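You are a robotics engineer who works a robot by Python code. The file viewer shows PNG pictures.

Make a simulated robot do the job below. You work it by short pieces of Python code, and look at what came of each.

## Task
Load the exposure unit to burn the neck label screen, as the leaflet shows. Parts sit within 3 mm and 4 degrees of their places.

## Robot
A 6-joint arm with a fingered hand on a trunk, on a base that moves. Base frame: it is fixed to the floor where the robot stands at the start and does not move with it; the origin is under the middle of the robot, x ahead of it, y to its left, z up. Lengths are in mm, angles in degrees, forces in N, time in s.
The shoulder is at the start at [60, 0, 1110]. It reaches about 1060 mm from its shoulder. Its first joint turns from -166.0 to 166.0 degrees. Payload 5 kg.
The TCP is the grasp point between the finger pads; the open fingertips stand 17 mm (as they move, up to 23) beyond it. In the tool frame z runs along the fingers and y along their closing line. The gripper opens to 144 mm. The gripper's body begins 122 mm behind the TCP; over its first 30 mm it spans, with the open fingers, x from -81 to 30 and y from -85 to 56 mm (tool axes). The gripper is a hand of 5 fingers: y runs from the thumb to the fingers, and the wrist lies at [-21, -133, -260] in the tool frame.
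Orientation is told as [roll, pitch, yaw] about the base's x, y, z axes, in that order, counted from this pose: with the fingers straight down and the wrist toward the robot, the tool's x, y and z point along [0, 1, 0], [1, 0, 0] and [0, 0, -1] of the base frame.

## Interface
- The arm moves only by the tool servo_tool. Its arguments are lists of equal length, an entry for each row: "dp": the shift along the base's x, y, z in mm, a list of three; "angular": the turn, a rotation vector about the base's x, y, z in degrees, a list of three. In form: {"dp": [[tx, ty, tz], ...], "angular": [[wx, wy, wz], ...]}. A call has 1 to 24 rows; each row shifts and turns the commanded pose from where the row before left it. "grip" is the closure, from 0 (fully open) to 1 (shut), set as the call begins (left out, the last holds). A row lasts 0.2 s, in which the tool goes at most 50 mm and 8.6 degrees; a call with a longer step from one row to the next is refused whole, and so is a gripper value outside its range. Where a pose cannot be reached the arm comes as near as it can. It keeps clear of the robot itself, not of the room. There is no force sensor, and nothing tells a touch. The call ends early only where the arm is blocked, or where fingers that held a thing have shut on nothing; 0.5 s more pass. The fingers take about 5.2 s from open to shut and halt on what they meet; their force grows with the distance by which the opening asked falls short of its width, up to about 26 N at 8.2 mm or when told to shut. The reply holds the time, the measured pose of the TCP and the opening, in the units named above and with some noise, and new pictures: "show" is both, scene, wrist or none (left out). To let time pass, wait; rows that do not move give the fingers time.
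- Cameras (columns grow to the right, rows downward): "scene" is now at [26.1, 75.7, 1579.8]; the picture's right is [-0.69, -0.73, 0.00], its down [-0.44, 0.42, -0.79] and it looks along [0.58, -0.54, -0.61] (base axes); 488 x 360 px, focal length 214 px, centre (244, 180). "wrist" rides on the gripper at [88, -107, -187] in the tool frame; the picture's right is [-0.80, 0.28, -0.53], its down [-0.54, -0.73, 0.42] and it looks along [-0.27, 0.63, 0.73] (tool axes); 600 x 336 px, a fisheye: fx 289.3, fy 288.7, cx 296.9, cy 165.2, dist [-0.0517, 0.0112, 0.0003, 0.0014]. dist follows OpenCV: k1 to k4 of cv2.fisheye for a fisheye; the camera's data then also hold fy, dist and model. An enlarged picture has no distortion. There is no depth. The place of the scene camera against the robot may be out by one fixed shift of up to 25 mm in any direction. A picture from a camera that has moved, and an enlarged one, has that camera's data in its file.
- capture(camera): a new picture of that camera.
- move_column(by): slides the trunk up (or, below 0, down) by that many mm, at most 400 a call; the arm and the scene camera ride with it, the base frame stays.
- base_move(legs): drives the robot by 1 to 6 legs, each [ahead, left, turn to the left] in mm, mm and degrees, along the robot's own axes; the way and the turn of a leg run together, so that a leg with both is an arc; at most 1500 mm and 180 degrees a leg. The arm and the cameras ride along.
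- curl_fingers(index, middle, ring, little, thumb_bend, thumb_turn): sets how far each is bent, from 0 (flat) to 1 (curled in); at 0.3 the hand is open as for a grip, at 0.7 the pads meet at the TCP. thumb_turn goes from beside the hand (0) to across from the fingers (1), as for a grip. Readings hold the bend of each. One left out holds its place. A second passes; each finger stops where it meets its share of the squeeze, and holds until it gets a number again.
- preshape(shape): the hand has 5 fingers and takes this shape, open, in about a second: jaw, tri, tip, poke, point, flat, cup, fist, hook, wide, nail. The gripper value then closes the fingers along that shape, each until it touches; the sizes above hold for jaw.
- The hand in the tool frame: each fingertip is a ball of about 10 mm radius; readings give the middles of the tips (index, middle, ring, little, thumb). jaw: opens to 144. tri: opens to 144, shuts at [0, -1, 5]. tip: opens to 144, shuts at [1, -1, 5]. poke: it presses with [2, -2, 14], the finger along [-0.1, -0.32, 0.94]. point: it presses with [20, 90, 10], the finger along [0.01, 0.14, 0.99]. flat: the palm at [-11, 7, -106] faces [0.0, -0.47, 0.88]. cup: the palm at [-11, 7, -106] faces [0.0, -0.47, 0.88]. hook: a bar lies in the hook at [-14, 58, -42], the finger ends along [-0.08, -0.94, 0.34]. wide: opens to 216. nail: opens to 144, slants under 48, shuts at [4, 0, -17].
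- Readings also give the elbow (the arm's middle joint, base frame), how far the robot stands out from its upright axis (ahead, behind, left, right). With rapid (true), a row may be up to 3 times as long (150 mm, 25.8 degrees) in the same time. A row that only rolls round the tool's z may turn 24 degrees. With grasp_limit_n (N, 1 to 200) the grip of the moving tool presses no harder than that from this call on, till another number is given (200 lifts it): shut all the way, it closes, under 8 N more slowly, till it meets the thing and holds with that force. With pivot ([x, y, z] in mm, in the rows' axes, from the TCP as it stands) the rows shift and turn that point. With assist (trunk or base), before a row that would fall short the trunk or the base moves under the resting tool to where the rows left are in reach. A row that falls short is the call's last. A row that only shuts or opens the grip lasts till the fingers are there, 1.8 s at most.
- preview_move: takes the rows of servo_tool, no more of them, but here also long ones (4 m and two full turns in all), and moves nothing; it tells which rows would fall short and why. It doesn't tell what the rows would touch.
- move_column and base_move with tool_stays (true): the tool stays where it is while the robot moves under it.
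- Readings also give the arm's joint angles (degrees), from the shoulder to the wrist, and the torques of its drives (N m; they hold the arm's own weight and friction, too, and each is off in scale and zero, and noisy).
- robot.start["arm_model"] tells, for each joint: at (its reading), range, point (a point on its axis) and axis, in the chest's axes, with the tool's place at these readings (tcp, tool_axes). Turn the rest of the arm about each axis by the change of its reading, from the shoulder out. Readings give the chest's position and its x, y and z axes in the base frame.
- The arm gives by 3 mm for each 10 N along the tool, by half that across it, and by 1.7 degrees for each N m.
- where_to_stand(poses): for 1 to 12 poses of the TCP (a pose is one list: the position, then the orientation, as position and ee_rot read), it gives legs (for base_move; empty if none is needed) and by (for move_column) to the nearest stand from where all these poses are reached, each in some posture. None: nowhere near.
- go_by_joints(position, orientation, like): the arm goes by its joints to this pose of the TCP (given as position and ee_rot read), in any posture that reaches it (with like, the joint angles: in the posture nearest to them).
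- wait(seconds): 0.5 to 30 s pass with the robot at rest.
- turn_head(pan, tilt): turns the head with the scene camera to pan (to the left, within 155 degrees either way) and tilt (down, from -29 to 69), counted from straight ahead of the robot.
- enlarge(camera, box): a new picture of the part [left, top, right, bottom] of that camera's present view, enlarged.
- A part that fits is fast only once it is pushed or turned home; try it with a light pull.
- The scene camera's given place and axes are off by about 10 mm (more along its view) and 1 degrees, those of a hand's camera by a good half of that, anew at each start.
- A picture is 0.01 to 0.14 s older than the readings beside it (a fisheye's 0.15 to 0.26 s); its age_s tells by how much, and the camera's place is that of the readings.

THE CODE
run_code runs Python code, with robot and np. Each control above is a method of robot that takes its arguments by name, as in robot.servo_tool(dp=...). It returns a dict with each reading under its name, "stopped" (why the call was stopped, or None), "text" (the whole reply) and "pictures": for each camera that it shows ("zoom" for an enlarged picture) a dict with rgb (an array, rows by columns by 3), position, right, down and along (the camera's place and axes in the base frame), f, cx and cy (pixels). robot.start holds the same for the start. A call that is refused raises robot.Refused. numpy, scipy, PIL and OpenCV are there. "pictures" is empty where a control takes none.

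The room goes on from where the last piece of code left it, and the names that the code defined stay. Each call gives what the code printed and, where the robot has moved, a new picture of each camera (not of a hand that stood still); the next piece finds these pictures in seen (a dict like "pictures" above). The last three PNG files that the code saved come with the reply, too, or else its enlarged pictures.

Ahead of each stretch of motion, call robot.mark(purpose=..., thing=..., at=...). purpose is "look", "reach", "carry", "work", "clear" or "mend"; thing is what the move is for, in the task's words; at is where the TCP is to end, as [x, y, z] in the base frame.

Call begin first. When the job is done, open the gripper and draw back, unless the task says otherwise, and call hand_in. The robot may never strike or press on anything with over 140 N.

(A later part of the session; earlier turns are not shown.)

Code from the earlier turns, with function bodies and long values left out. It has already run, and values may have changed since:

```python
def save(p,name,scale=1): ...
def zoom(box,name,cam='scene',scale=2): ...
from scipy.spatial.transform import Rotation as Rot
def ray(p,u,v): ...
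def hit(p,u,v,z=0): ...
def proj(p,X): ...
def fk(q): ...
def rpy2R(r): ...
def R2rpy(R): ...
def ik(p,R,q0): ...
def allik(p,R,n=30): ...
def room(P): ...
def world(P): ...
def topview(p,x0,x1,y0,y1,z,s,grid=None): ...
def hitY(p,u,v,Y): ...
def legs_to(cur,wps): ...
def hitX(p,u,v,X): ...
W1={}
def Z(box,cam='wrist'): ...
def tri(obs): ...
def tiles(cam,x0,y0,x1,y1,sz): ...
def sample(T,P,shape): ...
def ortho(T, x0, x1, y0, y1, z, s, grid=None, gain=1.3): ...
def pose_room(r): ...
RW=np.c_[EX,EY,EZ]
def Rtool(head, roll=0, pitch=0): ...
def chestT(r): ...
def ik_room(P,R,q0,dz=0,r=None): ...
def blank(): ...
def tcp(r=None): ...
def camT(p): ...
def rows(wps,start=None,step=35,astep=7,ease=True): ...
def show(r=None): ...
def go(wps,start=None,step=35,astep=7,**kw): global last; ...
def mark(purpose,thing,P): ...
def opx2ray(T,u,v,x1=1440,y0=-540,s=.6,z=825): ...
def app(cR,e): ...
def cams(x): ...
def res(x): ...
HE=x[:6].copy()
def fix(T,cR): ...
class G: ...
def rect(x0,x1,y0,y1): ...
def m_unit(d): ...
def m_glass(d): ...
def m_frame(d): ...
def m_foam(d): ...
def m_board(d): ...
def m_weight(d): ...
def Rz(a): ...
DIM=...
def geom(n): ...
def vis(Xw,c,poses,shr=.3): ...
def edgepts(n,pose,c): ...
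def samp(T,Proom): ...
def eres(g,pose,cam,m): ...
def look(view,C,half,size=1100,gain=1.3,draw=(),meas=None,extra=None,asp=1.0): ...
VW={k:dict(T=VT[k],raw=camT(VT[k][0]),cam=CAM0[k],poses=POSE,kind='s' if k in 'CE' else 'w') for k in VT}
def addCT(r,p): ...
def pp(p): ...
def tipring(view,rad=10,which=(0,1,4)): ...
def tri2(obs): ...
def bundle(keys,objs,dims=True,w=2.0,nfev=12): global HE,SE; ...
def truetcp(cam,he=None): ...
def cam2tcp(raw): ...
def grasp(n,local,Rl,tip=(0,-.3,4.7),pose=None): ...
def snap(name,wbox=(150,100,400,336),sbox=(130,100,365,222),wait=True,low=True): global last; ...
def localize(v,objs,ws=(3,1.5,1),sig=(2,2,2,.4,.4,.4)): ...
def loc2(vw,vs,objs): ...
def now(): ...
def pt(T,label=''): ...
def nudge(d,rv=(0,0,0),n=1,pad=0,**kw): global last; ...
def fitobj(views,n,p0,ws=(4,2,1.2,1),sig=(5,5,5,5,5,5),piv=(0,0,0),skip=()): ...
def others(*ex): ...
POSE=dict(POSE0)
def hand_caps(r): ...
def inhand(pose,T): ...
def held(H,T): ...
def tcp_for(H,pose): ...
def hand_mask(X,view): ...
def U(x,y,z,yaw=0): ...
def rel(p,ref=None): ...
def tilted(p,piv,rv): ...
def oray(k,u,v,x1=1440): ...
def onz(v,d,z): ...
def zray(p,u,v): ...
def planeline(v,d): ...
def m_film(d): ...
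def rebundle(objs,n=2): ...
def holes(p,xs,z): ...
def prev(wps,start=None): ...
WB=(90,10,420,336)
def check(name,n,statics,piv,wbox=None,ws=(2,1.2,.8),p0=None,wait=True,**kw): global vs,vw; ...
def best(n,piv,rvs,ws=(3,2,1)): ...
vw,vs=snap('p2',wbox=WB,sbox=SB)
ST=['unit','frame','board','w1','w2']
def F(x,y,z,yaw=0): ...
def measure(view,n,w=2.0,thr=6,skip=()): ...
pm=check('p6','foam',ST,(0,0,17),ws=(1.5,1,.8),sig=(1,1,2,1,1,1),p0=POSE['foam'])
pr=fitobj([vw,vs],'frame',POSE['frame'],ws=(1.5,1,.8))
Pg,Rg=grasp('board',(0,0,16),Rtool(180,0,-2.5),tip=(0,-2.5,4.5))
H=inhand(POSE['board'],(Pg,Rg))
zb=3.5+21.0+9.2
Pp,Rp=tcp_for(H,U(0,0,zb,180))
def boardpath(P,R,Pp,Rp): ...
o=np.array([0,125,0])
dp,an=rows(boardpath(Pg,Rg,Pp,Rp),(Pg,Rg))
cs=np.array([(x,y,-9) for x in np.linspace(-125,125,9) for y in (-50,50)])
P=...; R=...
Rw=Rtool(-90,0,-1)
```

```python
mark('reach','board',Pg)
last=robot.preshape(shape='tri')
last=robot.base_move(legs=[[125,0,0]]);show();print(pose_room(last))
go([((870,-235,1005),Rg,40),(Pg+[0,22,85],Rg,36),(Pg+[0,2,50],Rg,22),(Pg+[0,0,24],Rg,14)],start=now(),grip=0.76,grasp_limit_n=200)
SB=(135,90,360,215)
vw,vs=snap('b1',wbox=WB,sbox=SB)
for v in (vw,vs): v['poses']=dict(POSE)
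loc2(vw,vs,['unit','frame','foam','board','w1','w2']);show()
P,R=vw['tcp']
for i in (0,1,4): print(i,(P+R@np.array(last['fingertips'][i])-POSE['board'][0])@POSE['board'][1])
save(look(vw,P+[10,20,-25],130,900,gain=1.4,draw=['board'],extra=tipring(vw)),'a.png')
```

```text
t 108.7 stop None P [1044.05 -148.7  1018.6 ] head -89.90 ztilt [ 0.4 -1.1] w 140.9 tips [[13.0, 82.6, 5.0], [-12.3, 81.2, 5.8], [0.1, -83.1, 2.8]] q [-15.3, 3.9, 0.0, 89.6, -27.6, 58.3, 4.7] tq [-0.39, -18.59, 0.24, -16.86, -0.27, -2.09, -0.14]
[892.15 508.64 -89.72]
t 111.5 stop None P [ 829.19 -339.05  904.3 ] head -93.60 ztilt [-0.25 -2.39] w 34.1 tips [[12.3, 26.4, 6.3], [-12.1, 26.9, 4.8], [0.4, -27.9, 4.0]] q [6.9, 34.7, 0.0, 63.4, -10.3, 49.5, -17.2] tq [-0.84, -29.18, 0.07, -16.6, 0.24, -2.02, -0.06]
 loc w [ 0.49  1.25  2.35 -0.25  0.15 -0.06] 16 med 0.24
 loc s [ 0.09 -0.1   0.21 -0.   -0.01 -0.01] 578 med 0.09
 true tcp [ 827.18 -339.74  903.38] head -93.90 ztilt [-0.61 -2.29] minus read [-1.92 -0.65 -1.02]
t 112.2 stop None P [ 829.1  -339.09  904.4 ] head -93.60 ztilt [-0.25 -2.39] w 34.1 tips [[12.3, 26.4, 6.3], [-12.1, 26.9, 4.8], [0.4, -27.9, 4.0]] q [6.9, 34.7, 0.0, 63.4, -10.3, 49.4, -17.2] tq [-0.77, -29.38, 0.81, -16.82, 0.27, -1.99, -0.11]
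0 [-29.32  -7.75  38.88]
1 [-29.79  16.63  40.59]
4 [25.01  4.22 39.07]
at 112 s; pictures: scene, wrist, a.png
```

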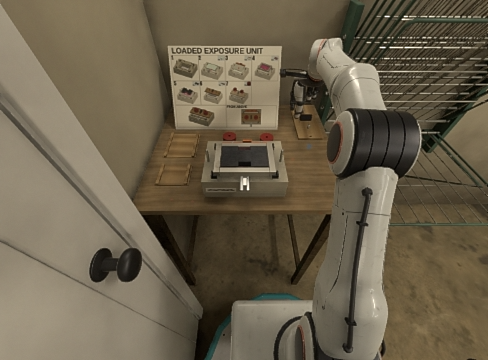

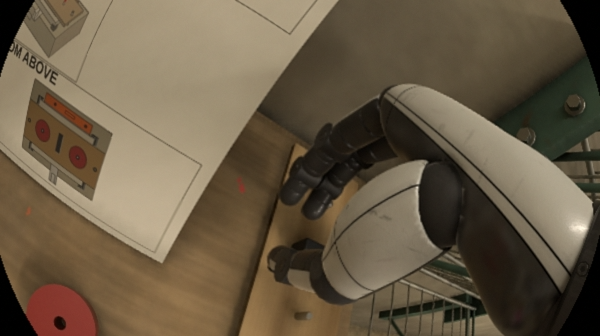

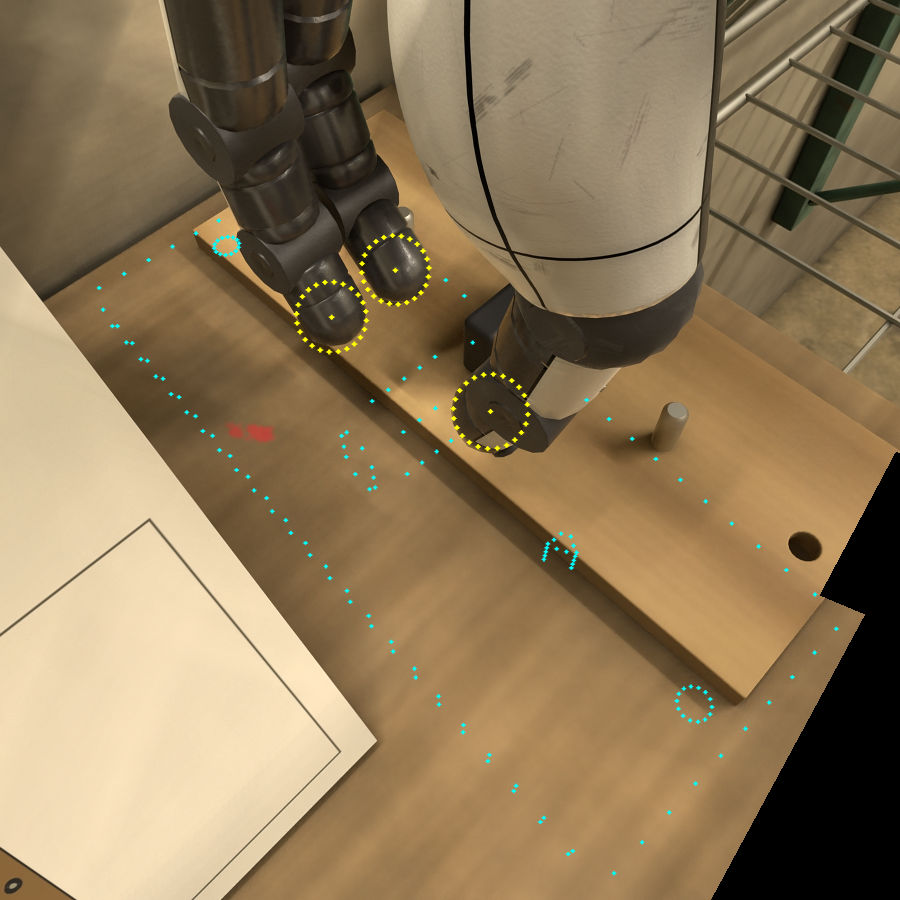

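```python
vw['T']=vw['T']+tiles('wrist',0,150,130,336,95)+[Z([0,330,150,336])]
vw['cam']=app(vw['raw'],HE);vw['tcp']=vs['tcp']=truetcp(vw['cam'])
C=(850,-290,870)
save(np.hstack([look(VW['p6s'],C,170,700,gain=1.1,draw=['board','w2']),look(vs,C,170,700,gain=1.1,draw=['board','w2'],extra=tipring(vs))]),'a.png')
save(look(vw,(880,-280,860),200,1000,gain=1.4,draw=['w2','unit']),'b.png')
```

```text
at 112 s; pictures: a.png, b.png
```

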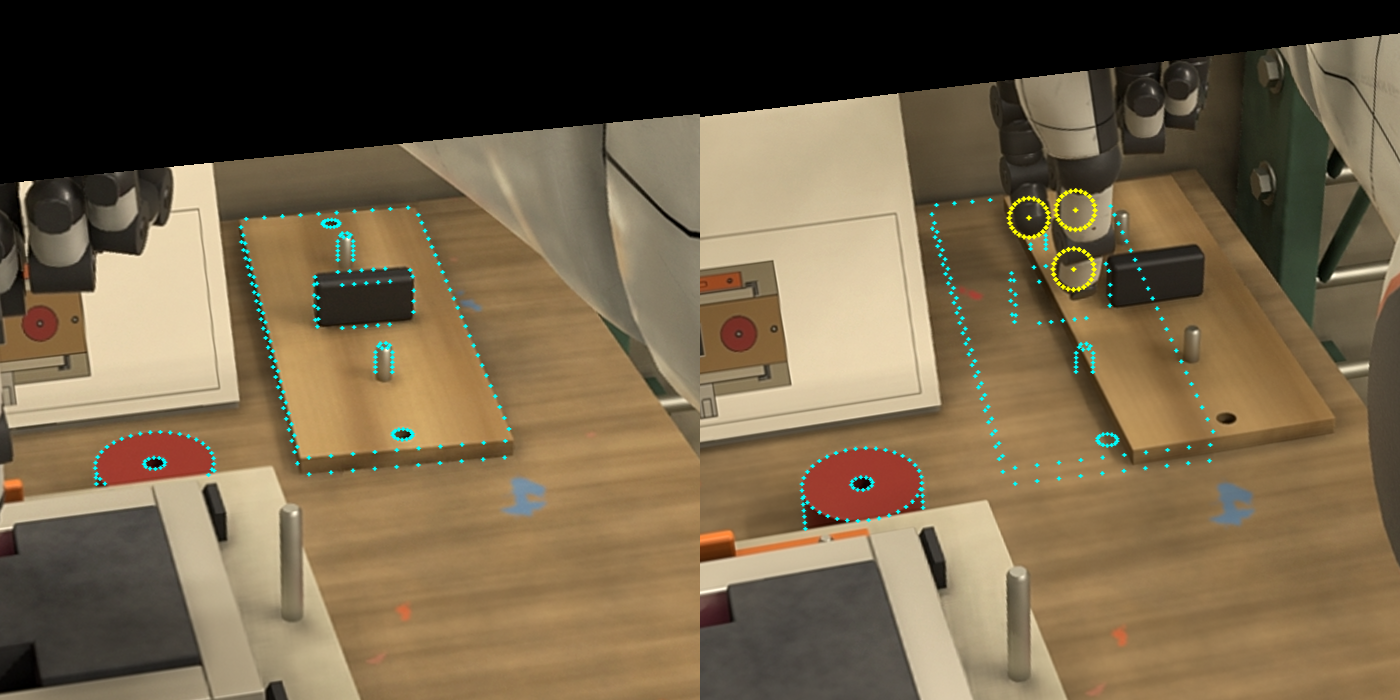

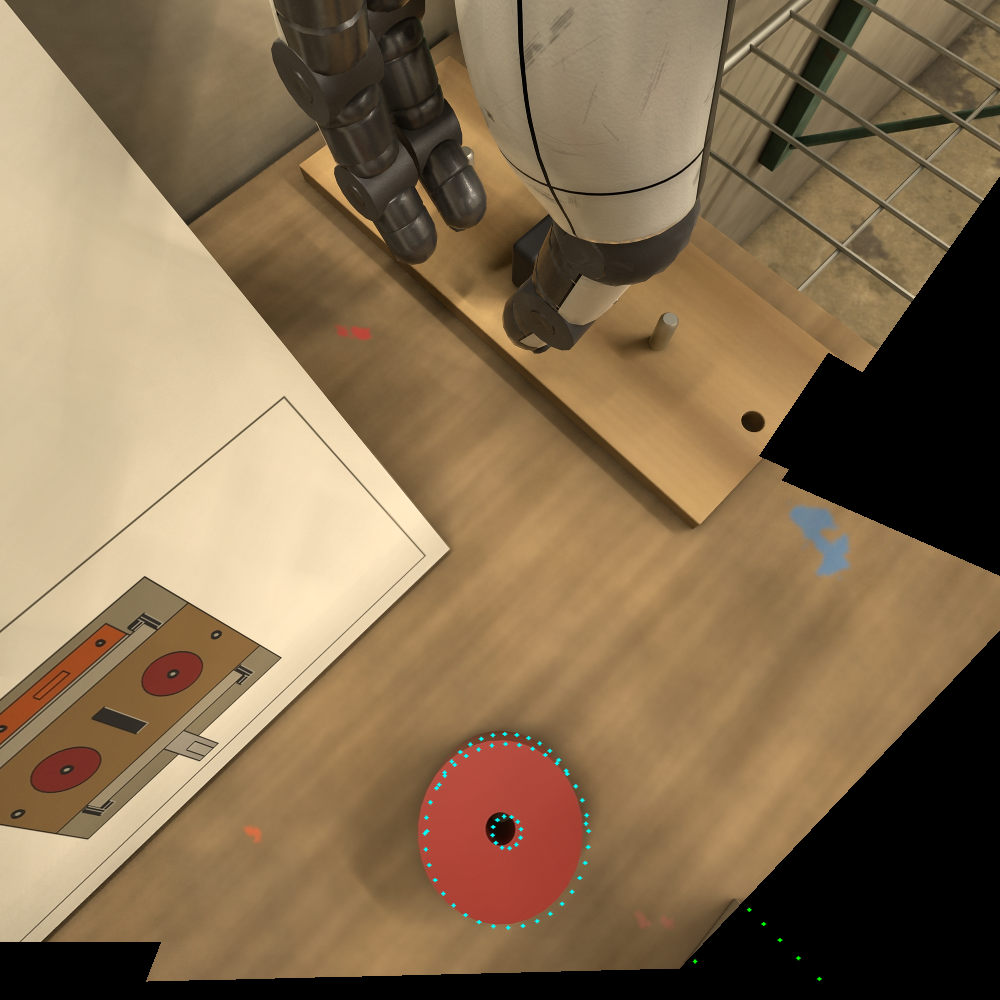

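```python
a=onz(vw,vw['unproj'](697,522),859.2);b=onz(vw,vw['unproj'](302,162),859.2);h=onz(vw,vw['unproj'](753,421),859.2)
u=(a-b)/np.linalg.norm(a-b);print(a,b,h,np.linalg.norm(a-b))
p0=(h-111.67*u,Rz(np.degrees(np.arctan2(u[1],u[0]))));print(pp(p0))
pb=fitobj([vs],'board',p0,ws=(4,2,1),sig=(5,5,.05,.02,.02,3))
POSE['board']=pb
for v in (vw,vs): v['poses']=dict(POSE)
loc2(vw,vs,['unit','frame','foam','board','w1','w2'])
pb=fitobj([vw,vs],'board',pb,ws=(1.5,1),sig=(5,5,.5,1,1,3))
for n in ('w1','w2','unit','frame','foam'): print(pp(POSE[n]));fitobj([vs],n,POSE[n],ws=(2,1),sig=(3,3,.05,.02,.02,1 if n[0]!='w' else .01))
save(np.hstack([look(vw,pb[0],150,700,gain=1.3,draw=['board','w2']),look(vs,pb[0],150,700,gain=1.1,draw=['board','w2'])]),'a.png')
```

```text
[ 830.76 -218.56  859.2 ] [ 828.19 -467.28  859.2 ] [ 780.73 -229.98  859.2 ] 248.73844592794882
[ 779.58 -341.64  859.2 ] yaw 89.41 tilt(zaxis) [0. 0.]
 fit board [ 780.69 -339.43  859.2 ] yaw 89.93 tilt(zaxis) [-0.  0.] sd [0.11 0.2  0.05 0.02 0.02 0.09] [(138, 0.09)]
 loc w [-0.75  2.38 -0.84  0.03  0.07 -0.04] 128 med 0.04
 loc s [ 0.08 -0.09  0.2  -0.   -0.01 -0.01] 705 med 0.08
 true tcp [ 829.35 -337.49  904.56] head -93.73 ztilt [-0.47 -2.48] minus read [0.25 1.6  0.16]
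 fit board [ 780.66 -339.44  859.16] yaw 89.91 tilt(zaxis) [-0.01 -0.03] sd [0.1  0.09 0.14 0.08 0.17 0.06] [(71, 0.03), (140, 0.07)]
[1101.47 -203.81  850.43] yaw 9.03 tilt(zaxis) [0. 0.]
 fit w1 [1101.51 -203.72  850.43] yaw 9.03 tilt(zaxis) [0. 0.] sd [0.13 0.21 0.05 0.02 0.02 0.01] [(60, 0.04)]
[ 958.96 -197.51  850.33] yaw 10.90 tilt(zaxis) [0. 0.]
 fit w2 [ 958.94 -197.56  850.33] yaw 10.90 tilt(zaxis) [ 0. -0.] sd [0.13 0.2  0.05 0.02 0.02 0.01] [(58, 0.06)]
[1045.15  -19.76  920.1 ] yaw 0.24 tilt(zaxis) [0. 0.]
 fit unit [1045.16  -19.81  920.1 ] yaw 0.24 tilt(zaxis) [0. 0.] sd [0.04 0.09 0.05 0.02 0.02 0.04] [(246, 0.06)]
[1045.38  -19.58  922.4 ] yaw 0.39 tilt(zaxis) [-0.   -0.05]
 fit frame [1045.56  -19.55  922.4 ] yaw 0.24 tilt(zaxis) [-0.01 -0.05] sd [0.1  0.11 0.05 0.02 0.02 0.1 ] [(122, 0.2)]
[1045.38  -19.68  923.61] yaw 0.46 tilt(zaxis) [-0.1  0.1]
 fit foam [1045.07  -19.58  923.61] yaw 0.43 tilt(zaxis) [-0.1   0.09] sd [0.11 0.16 0.05 0.02 0.02 0.15] [(81, 0.17)]
at 112 s; pictures: a.png
```

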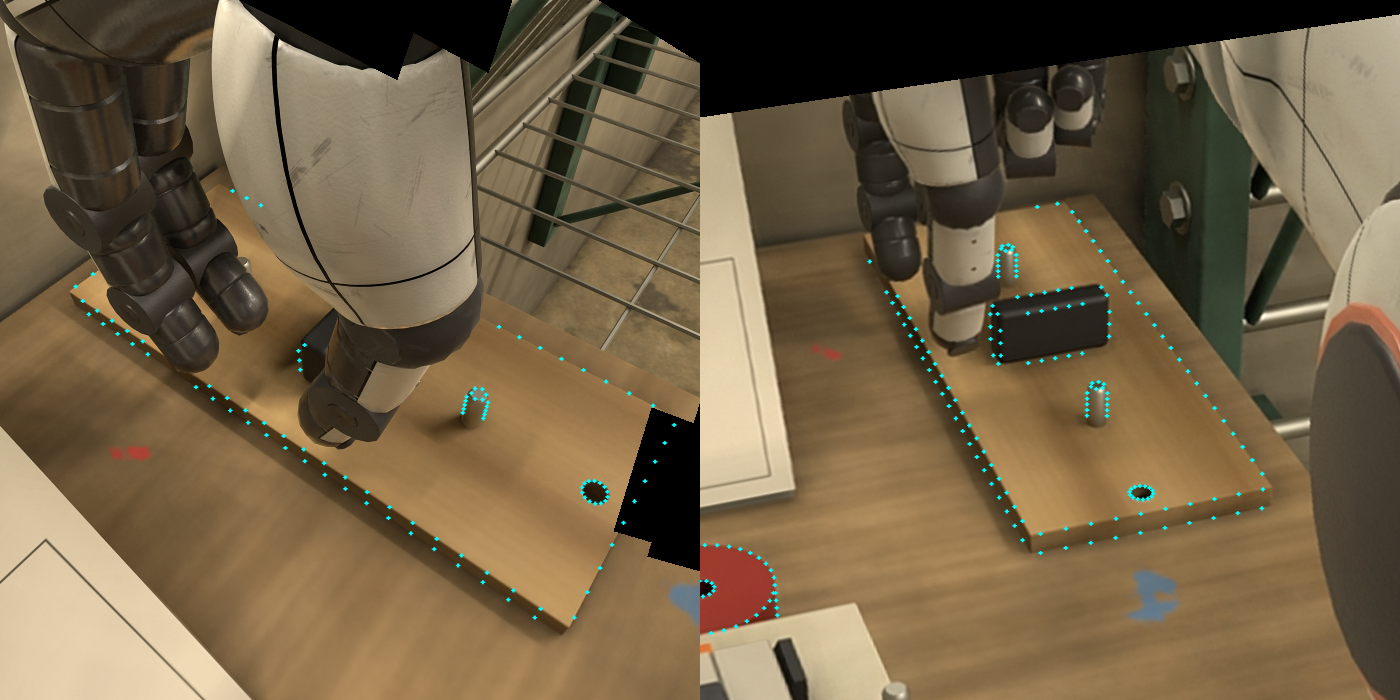

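```python
POSE['board']=pb
vw['T']=vw['T']+[Z([430,30,590,190])];vs['T']=vs['T']+tiles('scene',300,0,440,150,80)
im1=look(vw,(680,-450,930),150,700,gain=1.8);u1=vw['unproj'];im2=look(vs,(700,-400,1000),260,700,gain=1.3);u2=vs['unproj']
save(np.hstack([im1,im2]),'a.png')
save(look(dict(VW['A'],T=[W1['raw']]+[W1['all']]),(690,-350,900),300,900,gain=1.5,extra=[(690,y,z) for y in range(-480,-100,30) for z in (850,950,1050)]),'b.png')
```

```text
at 112 s; pictures: a.png, b.png
```

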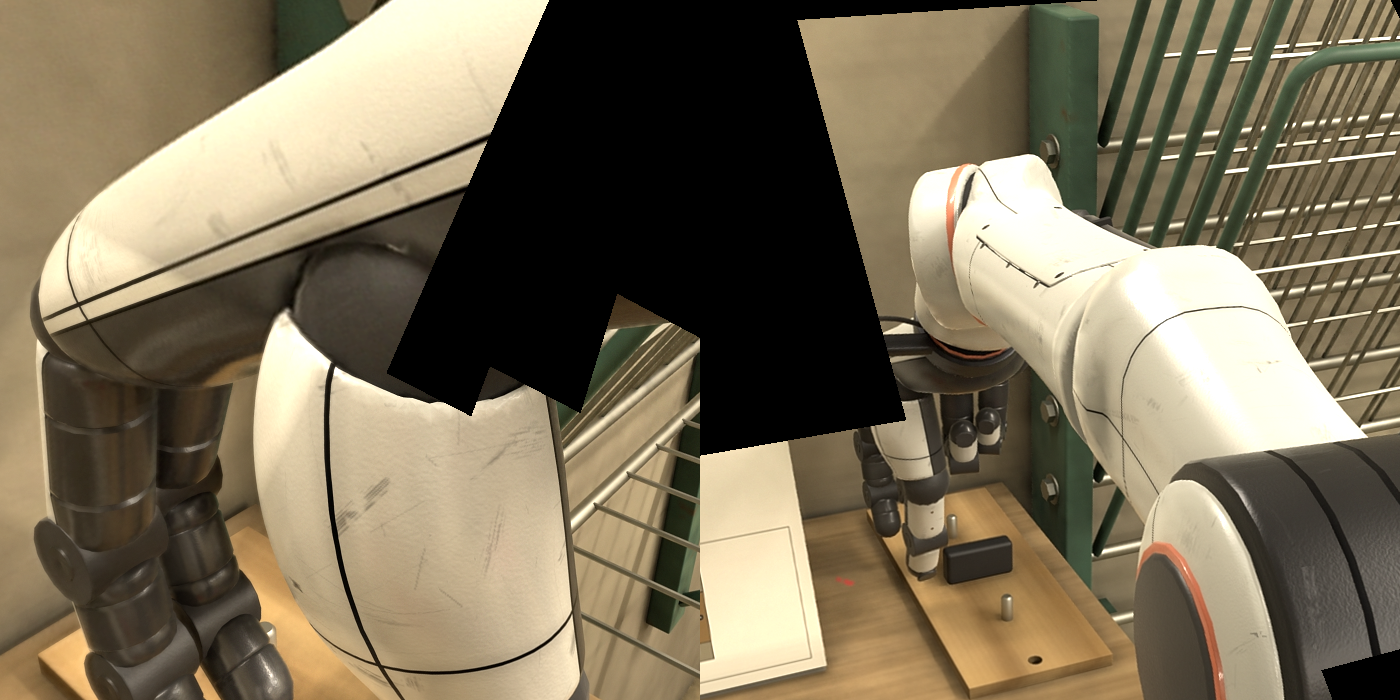

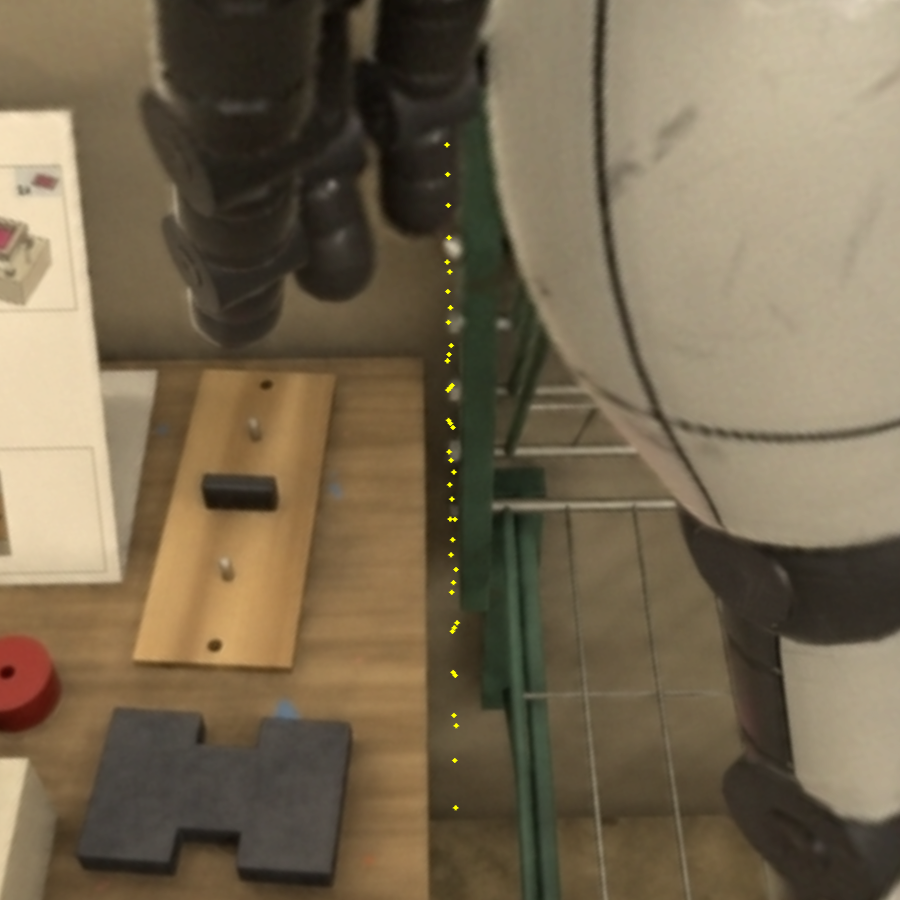

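```python
Pg,Rg=grasp('board',(0,0,16.3),Rtool(180,0,-2.5),tip=(0,-2.5,4.5));pt((Pg,Rg),'goal')
mark('reach','board',Pg)
go([(Pg+[8,1.5,22],Rg,20),(Pg+[0,0.5,11],Rg,14),(Pg,Rg,6)],start=vw['tcp'])
WB2=(0,100,420,336)
vw,vs=snap('b2',wbox=WB2,sbox=SB)
for v in (vw,vs): v['poses']=dict(POSE)
loc2(vw,vs,['unit','frame','foam','board','w1','w2']);show()
P,R=vw['tcp']
for i in (0,1,4): print(i,(P+R@np.array(last['fingertips'][i])-POSE['board'][0])@POSE['board'][1])
save(np.hstack([look(vw,pb[0],130,650,gain=1.3,draw=['board'],extra=tipring(vw)),look(vs,pb[0],130,650,gain=1.1,draw=['board'])]),'a.png')
```

```text
goal [ 780.66 -341.75  880.06] head -90.09 ztilt [ 0.   -2.47]
t 114.4 stop None P [ 782.79 -342.52  879.8 ] head -90.50 ztilt [ 0.58 -2.2 ] w 34.1 tips [[12.3, 26.4, 6.3], [-12.1, 26.9, 4.8], [0.4, -27.9, 4.0]] q [11.8, 38.0, 0.0, 61.6, -1.8, 49.1, -29.4] tq [-0.63, -30.59, 0.54, -16.57, 0.43, -1.92, -0.05]
 loc w [-0.51  1.59 -1.41 -0.07  0.08 -0.03] 140 med 0.04
 loc s [ 0.02 -0.06  0.08 -0.   -0.   -0.  ] 680 med 0.09
 true tcp [ 782.12 -340.96  878.93] head -90.59 ztilt [ 0.31 -2.23] minus read [-0.67  1.56 -1.07]
t 114.9 stop None P [ 782.79 -342.52  880.  ] head -90.50 ztilt [ 0.58 -2.2 ] w 34.1 tips [[12.3, 26.4, 6.3], [-12.1, 26.9, 4.8], [0.4, -27.9, 4.0]] q [11.8, 38.0, 0.0, 61.6, -1.8, 49.1, -29.4] tq [-0.88, -29.92, 0.44, -16.98, 0.47, -1.81, -0.06]
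0 [-28.24 -13.57  14.58]
1 [-28.47  10.84  15.97]
4 [26.21 -2.13 14.68]
at 115 s; pictures: scene, wrist, a.png
```

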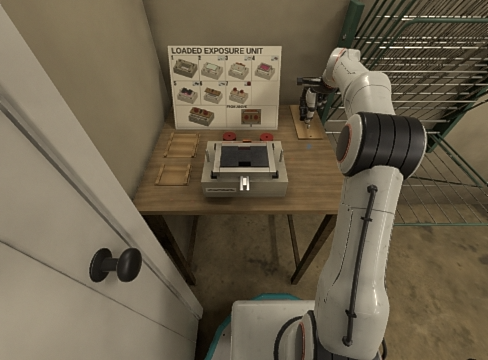

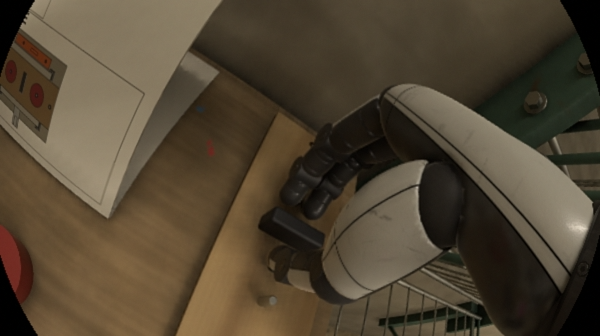

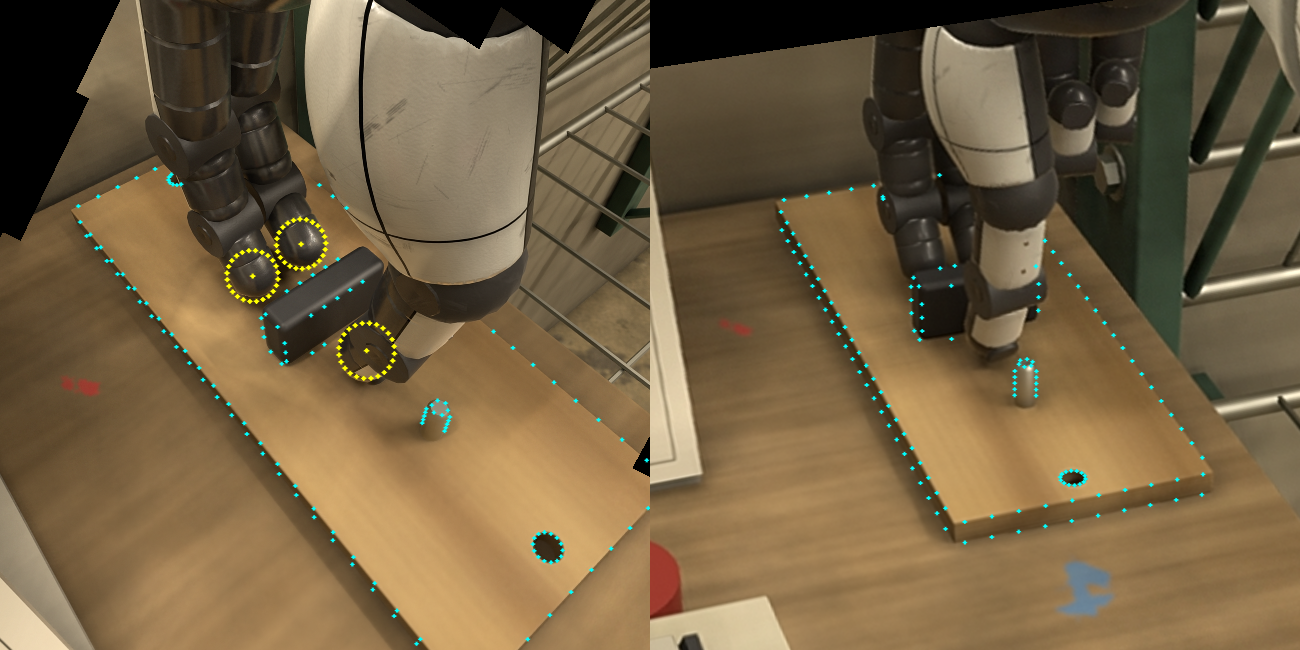

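```python
nudge((-0.8,-0.5,0.8),rv=(0,0,.3),pad=5,grip=1.0)
ST=['unit','frame','foam','w1','w2']
vw,vs=snap('b3',wbox=WB2,sbox=SB)
for v in (vw,vs): v['poses']=dict(POSE)
localize(vs,ST)
pb=fitobj([vs],'board',POSE['board'],ws=(3,2,1),sig=(5,5,.3,1,1,3));POSE['board']=pb
for v in (vw,vs): v['poses']=dict(POSE)
loc2(vw,vs,ST+['board']);show()
P,R=vw['tcp']
for i in (0,1,4): print(i,(P+R@np.array(last['fingertips'][i])-pb[0])@pb[1])
H=inhand(pb,vw['tcp'])
Pp,Rp=tcp_for(H,U(0,0,zb,180));pt((Pp,Rp),'place')
def boardpath(P,R,Pp,Rp):
    return [(P+[0,1,12],R,6),(P+[6,14,60],R,22),(P+[22,62,112],R,32),((845,-200,1018),Rz(10)@R,38),((935,-100,1022),Rz(52)@R,38),(Pp+[-22,-10,46],Rz(-5)@Rp,36),(Pp+[0,0,33],Rp,12)]
print(prev(boardpath(P,R,Pp,Rp),vw['tcp']))
dp,an=rows(boardpath(P,R,Pp,Rp),(P,R))
for d_,a_ in zip(dp,an):
    P=P+RW.T@d_;R=Rot.from_rotvec(RW.T@a_,degrees=True).as_matrix()@R;t,Ro=held(H,(P,R));X=cs@Ro.T+t
    gap=np.maximum(906-X[:,0],X[:,1]-(-276-.567*(X[:,2]-854)));print(int(gap.min()),int(X[:,2].min()),int(X[:,0].max()),int(X[:,0].min()),end=' | ')
save(np.hstack([look(vw,pb[0],130,650,gain=1.3,draw=['board'],extra=tipring(vw)),look(vs,pb[0],130,650,gain=1.1,draw=['board'])]),'a.png')
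```

```text
t 116.6 stop None P [ 780.62 -342.07  879.3 ] head -90.20 ztilt [ 0.59 -2.  ] w 8.8 tips [[12.9, 12.0, 5.0], [-12.6, 12.9, 5.2], [-0.2, -15.4, 4.1]] q [12.0, 38.2, 0.0, 61.3, -1.4, 49.6, -30.4] tq [-0.36, -30.35, -0.03, -16.71, 0.53, -1.91, -0.15]
now [ 780.62 -344.56  880.56] head -90.07 ztilt [ 0.53 -2.25]
 loc s [ 0.07 -0.02  0.15 -0.   -0.01 -0.  ] 557 med 0.09
 fit board [ 780.58 -340.08  859.16] yaw 90.62 tilt(zaxis) [0.02 0.  ] sd [0.19 0.5  0.29 0.09 0.27 0.09] [(134, 0.06)]
 loc w [-1.7   2.46 -1.54 -0.08 -0.04 -0.03] 137 med 0.05
 loc s [ 0.07 -0.02  0.15 -0.   -0.01 -0.  ] 690 med 0.09
 true tcp [ 781.07 -341.17  879.58] head -90.09 ztilt [ 0.55 -2.19] minus read [0.41 0.99 0.18]
t 117.1 stop None P [ 780.66 -342.16  879.4 ] head -90.10 ztilt [ 0.6 -2.2] w 8.0 tips [[12.9, 12.0, 5.0], [-12.6, 12.9, 5.2], [-0.2, -15.4, 4.1]] q [12.0, 38.1, 0.0, 61.3, -1.3, 49.5, -30.3] tq [-0.82, -30.59, 0.63, -17.08, 0.57, -1.88, -0.14]
0 [-13.43 -13.27  16.01]
1 [-14.03  12.23  15.59]
4 [14.14 -0.51 15.73]
place [1046.24  -19.27  974.22] head -0.47 ztilt [2.2  0.55]
every row is in reach

74 854 831 729 | 74 858 831 729 | 74 862 831 729 | 72 878 833 731 | 70 894 835 733 | 68 910 837 735 | 62 927 843 740 | 57 944 848 745 | 52 962 853 751 | 31 970 874 757 | 10 979 895 764 | 39 988 916 772 | 56 989 944 773 | 52 989 971 776 | 71 990 997 780 | 92 991 1021 786 | 114 991 1043 794 | 139 992 1063 804 | 161 992 1084 818 | 185 991 1103 835 | 210 991 1121 853 | 236 991 1137 872 | 263 990 1151 894 | 268 986 1157 902 | 272 982 1164 911 | 275 977 1170 919 |
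at 117 s; pictures: scene, wrist, a.png
```

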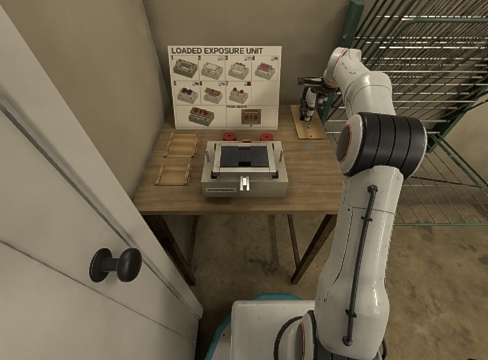

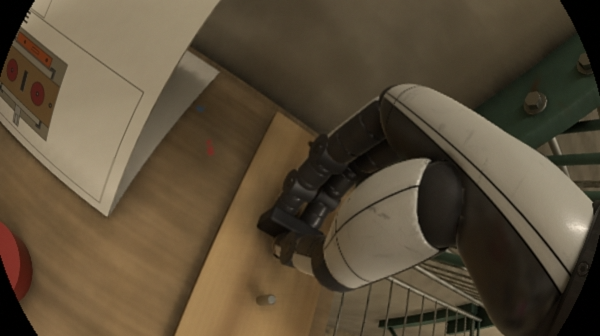

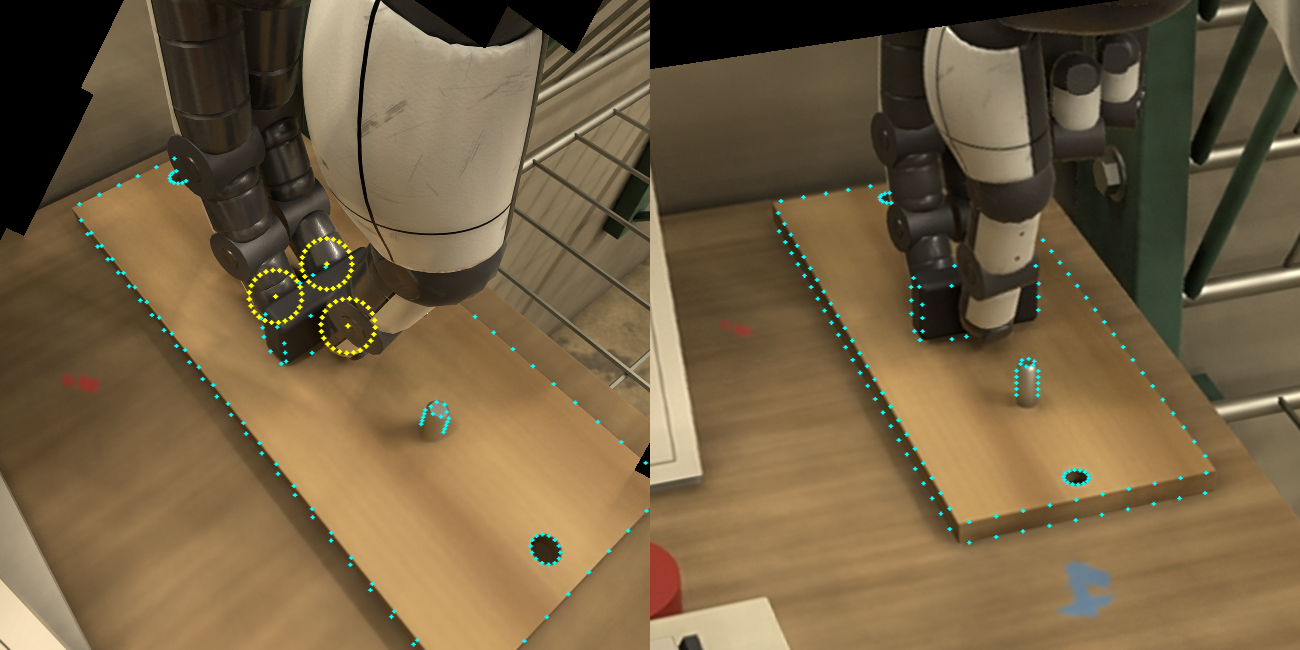

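```python
P,R=vw['tcp']
mark('carry','board',Pp)
go([(P+[0,1,12],R,6),(P+[5,14,60],R,26),(P+[15,62,112],R,37),((820,-195,1018),Rz(8)@R,36),((925,-95,1022),Rz(50)@R,38),(Pp+[-22,-10,47],Rz(-5)@Rp,36),(Pp+[0,0,33],Rp,10)],start=(P,R))
WB3=(130,100,470,336)
pb=check('b4','board',ST,(0,0,16),wbox=WB3,ws=(3,2,1,.8));print(holes(pb,(111.7,-111.7),-9))
save(look(vw,pb[0]+[-10,0,0],140,1000,gain=1.3,draw=['board','unit']),'a.png');save(look(vs,pb[0],150,1100,gain=1.0,draw=['board','unit'],asp=.65),'b.png')
```

```text
t 122.3 stop None P [1046.71  -21.2  1006.8 ] head 0.00 ztilt [2.1 0.4] w 7.9 tips [[12.9, 12.0, 5.0], [-12.6, 14.7, 5.4], [-0.2, -15.4, 4.1]] q [-1.1, 6.6, 0.0, 88.2, 7.0, 103.3, -124.1] tq [-0.8, -17.63, 0.69, -15.33, 2.06, 1.23, -0.1]
 loc w [-1.26 -0.5  -0.18  0.13 -0.06  0.2 ] 243 med 0.10
 loc s [ 0.62  0.01  0.23  0.02 -0.06 -0.06] 235 med 0.17
 true tcp [1046.75  -21.3  1006.39] head -0.11 ztilt [2.35 0.28] minus read [ 0.26 -0.11 -0.61]
 predicted rel [ 0.56 -2.14 65.87] yaw -179.65 tilt(zaxis) [-0.16  0.29]
 fit board [1045.66  -21.99  986.13] yaw -178.76 tilt(zaxis) [0.66 0.9 ] sd [0.05 0.06 0.09 0.13 0.05 0.04] [(113, 0.05), (146, 0.14)]
 rel [ 0.5  -2.24 66.03] yaw -179.00 tilt(zaxis) [0.67 0.9 ]
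 tips [[-13.4, -13.1, 16.2], [-15.5, 12.5, 15.4], [14.3, -0.6, 15.4]]
t 122.8 stop None P [1046.49  -21.19 1007.  ] head -0.10 ztilt [2.1 0.3] w 7.9 tips [[12.9, 12.0, 5.0], [-12.6, 14.7, 5.4], [-0.2, -15.4, 4.1]] q [-1.0, 6.6, 0.0, 88.2, 7.1, 103.4, -124.1] tq [-1.1, -17.27, 0.14, -15.06, 2.02, 1.13, -0.1]
[array([-111.28,   -4.32,   58.36]), array([112.07,  -0.44,  55.69])]
at 123 s; pictures: scene, wrist, a.png, b.png
```

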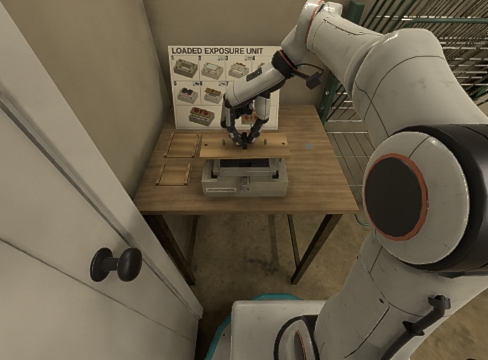

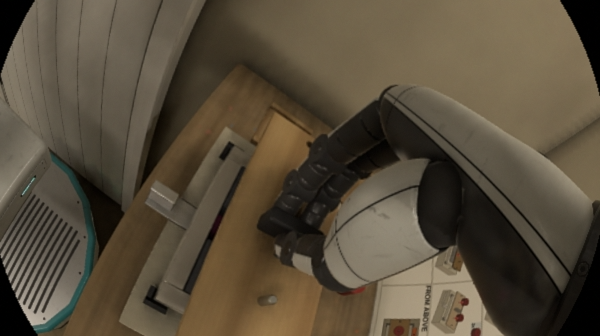

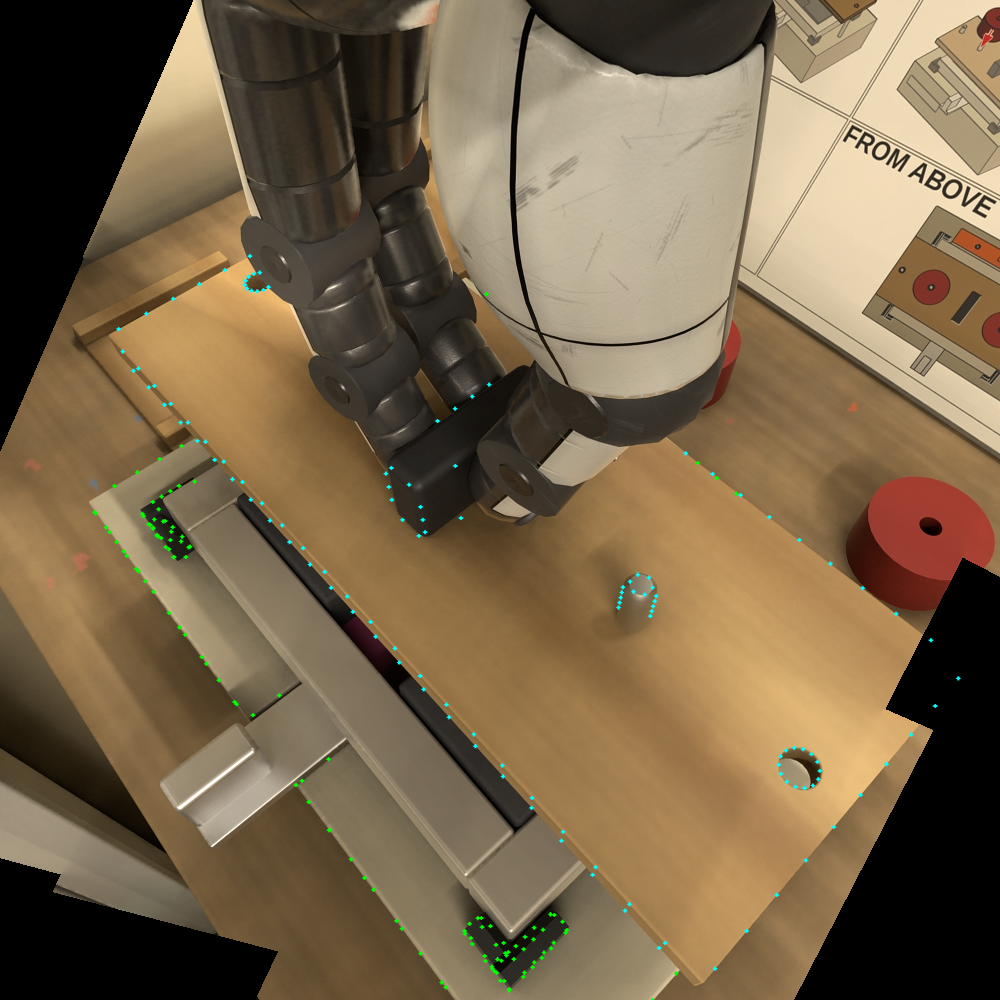

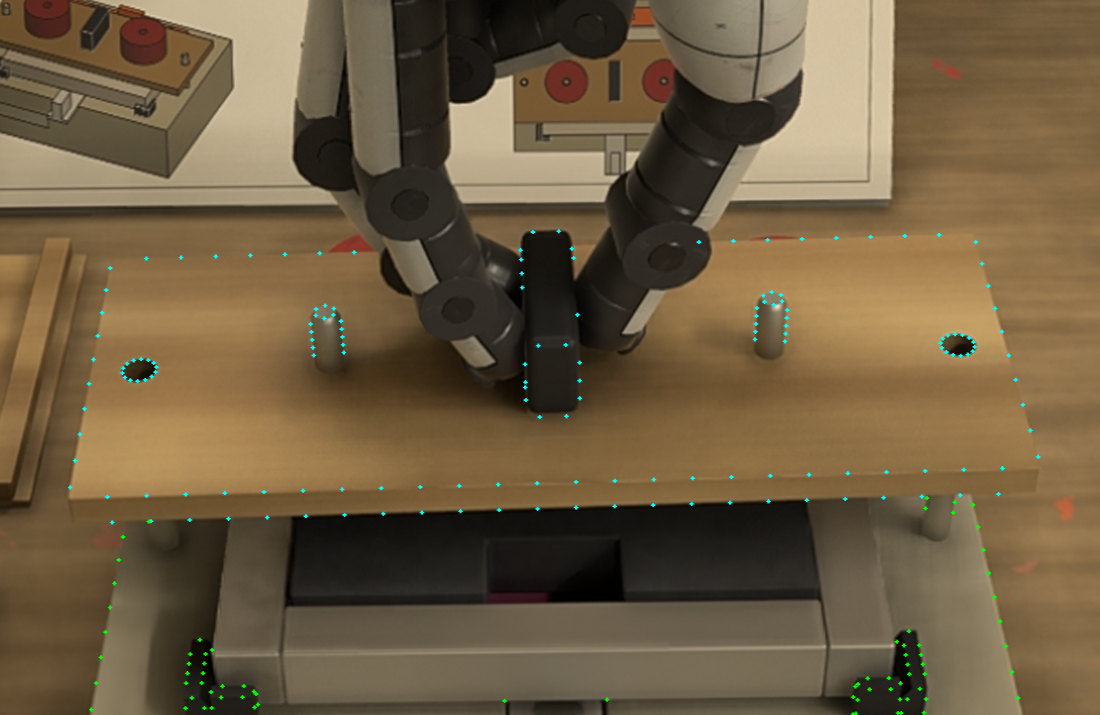

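```python
H=inhand(pb,vw['tcp'])
go([tcp_for(H,U(0,0,58.8,180))],start=vw['tcp'],step=4,astep=1)
pb=check('b5','board',ST,(0,0,16),wbox=WB3,ws=(2,1,.8));print(holes(pb,(111.7,-111.7),-9))
hp=pb[0]+pb[1]@np.array([111.7,0,0])
ring=[U(-111.75+2.8*np.cos(a),2.8*np.sin(a),46.8)[0] for a in np.arange(12)*np.pi/6]
save(np.hstack([look(vw,hp,15,450,gain=2.2,draw=['board'],extra=ring),look(vs,pb[0],150,900,gain=1.0,draw=['board'],asp=.5)]),'a.png')
```

```text
t 123.7 stop None P [1047.26  -18.   1000.8 ] head -1.30 ztilt [2.92 1.03] w 7.9 tips [[12.9, 12.0, 5.0], [-12.6, 14.7, 5.4], [-0.2, -15.4, 4.1]] q [-0.6, 6.3, 0.0, 89.8, 8.4, 102.3, -123.3] tq [-1.17, -18.19, -0.27, -14.76, 2.0, 1.13, -0.05]
 loc w [-1.54  0.31  0.88  0.07 -0.04  0.03] 253 med 0.11
 loc s [ 0.2  -0.7   0.19 -0.05 -0.02 -0.04] 232 med 0.14
 true tcp [1046.61  -18.4   999.43] head -1.42 ztilt [3.09 1.07] minus read [-0.74 -0.44 -1.37]
 predicted rel [ 0.62  0.99 59.05] yaw 179.73 tilt(zaxis) [-0.05  0.05]
 fit board [1045.74  -18.92  979.31] yaw 179.62 tilt(zaxis) [-0.07  0.07] sd [0.06 0.06 0.09 0.13 0.06 0.04] [(111, 0.04), (150, 0.12)]
 rel [ 0.59  0.83 59.21] yaw 179.38 tilt(zaxis) [-0.07  0.07]
 tips [[-15.1, -12.0, 15.0], [-13.1, 12.8, 15.7], [14.3, -0.7, 15.2]]
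t 124.2 stop None P [1047.35  -17.96 1000.8 ] head -1.30 ztilt [2.92 1.03] w 8.6 tips [[11.6, 13.7, 6.1], [-13.2, 12.2, 4.8], [-0.2, -15.4, 4.1]] q [-0.6, 6.3, 0.0, 89.8, 8.3, 102.3, -123.3] tq [-0.48, -17.83, 0.42, -15.72, 2.0, 1.32, -0.09]
[array([-111.09,    2.03,   50.07]), array([112.3 ,  -0.39,  50.36])]
at 124 s; pictures: scene, wrist, a.png
```

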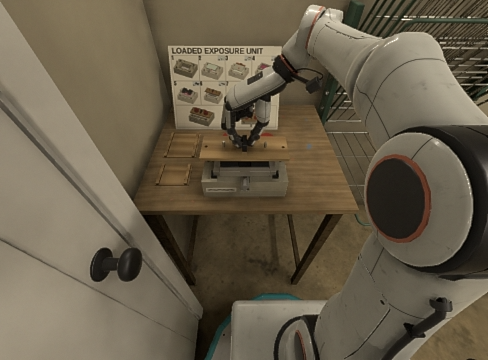

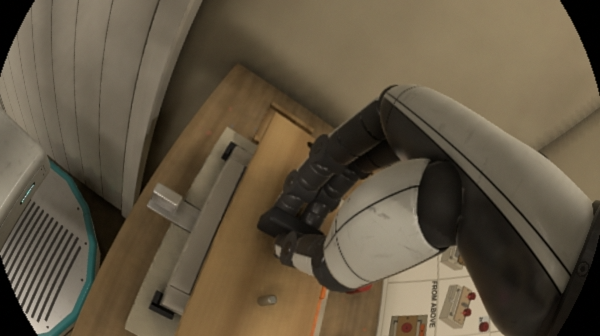

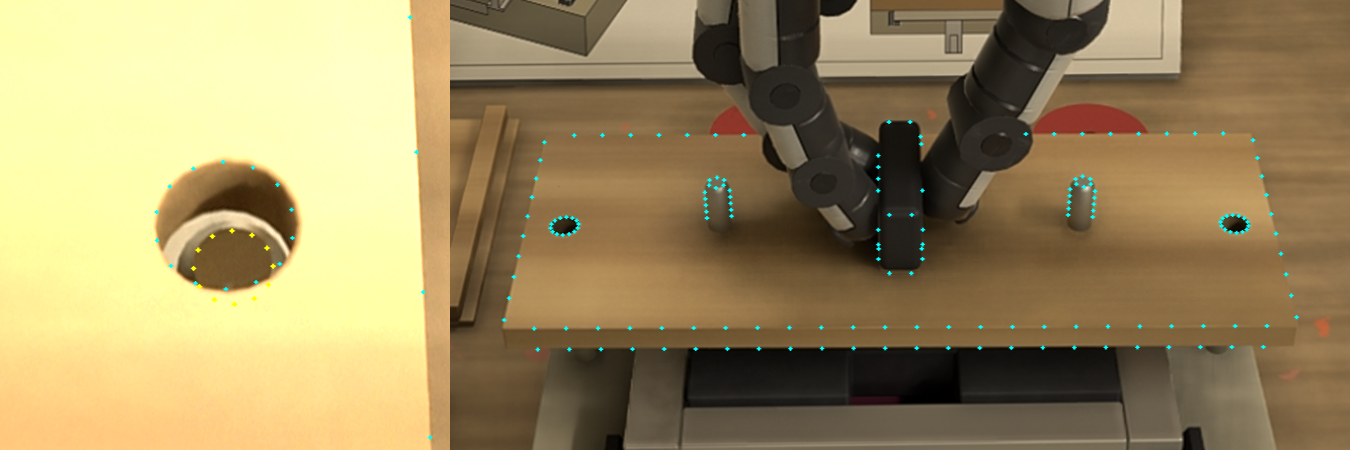

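```python
H=inhand(pb,vw['tcp'])
go([tcp_for(H,U(0.1,0.15,57.3,179.87))],start=vw['tcp'],step=4,astep=1)
pb=check('b6','board',ST,(0,0,16),wbox=WB3,ws=(2,1,.8));print(holes(pb,(111.7,-111.7),-9))
hp=pb[0]+pb[1]@np.array([111.7,0,0])
save(look(vw,hp,15,450,gain=1.8,draw=['board'],extra=ring),'a.png')
```

```text
t 124.6 stop None P [1046.33  -18.85  998.3 ] head -0.90 ztilt [3.02 1.25] w 8.6 tips [[11.6, 13.7, 6.1], [-13.2, 12.2, 4.8], [-0.2, -15.4, 4.1]] q [-0.6, 6.7, 0.0, 89.5, 8.1, 102.7, -123.9] tq [-0.63, -18.18, 0.15, -15.53, 2.01, 1.36, -0.07]
 loc w [-1.    0.29  0.25  0.11  0.15 -0.01] 248 med 0.10
 loc s [-0.06 -0.69  0.18 -0.05  0.   -0.04] 239 med 0.14
 true tcp [1046.2   -19.25  997.91] head -0.93 ztilt [3.11 1.16] minus read [-0.18 -0.53 -0.69]
 predicted rel [ 0.19 -0.   57.7 ] yaw 179.88 tilt(zaxis) [-0.1  0. ]
 fit board [1045.37  -19.75  977.96] yaw -179.93 tilt(zaxis) [ 0.  -0.1] sd [0.06 0.06 0.1  0.14 0.06 0.04] [(106, 0.05), (144, 0.15)]
 rel [ 0.21  0.01 57.86] yaw 179.83 tilt(zaxis) [ 0.  -0.1]
 tips [[-15.0, -12.0, 14.8], [-13.1, 12.8, 15.6], [14.3, -0.7, 15.0]]
t 125.1 stop None P [1046.38  -18.72  998.6 ] head -0.90 ztilt [3.02 1.25] w 8.6 tips [[11.6, 13.7, 6.1], [-13.2, 12.2, 4.8], [-0.2, -15.4, 4.1]] q [-0.6, 6.7, 0.0, 89.5, 8.1, 102.7, -123.9] tq [-0.96, -17.98, -0.27, -15.09, 1.97, 1.16, -0.2]
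[array([-111.49,    0.35,   48.87]), array([111.91,  -0.31,  48.86])]
at 125 s; pictures: scene, wrist, a.png
```

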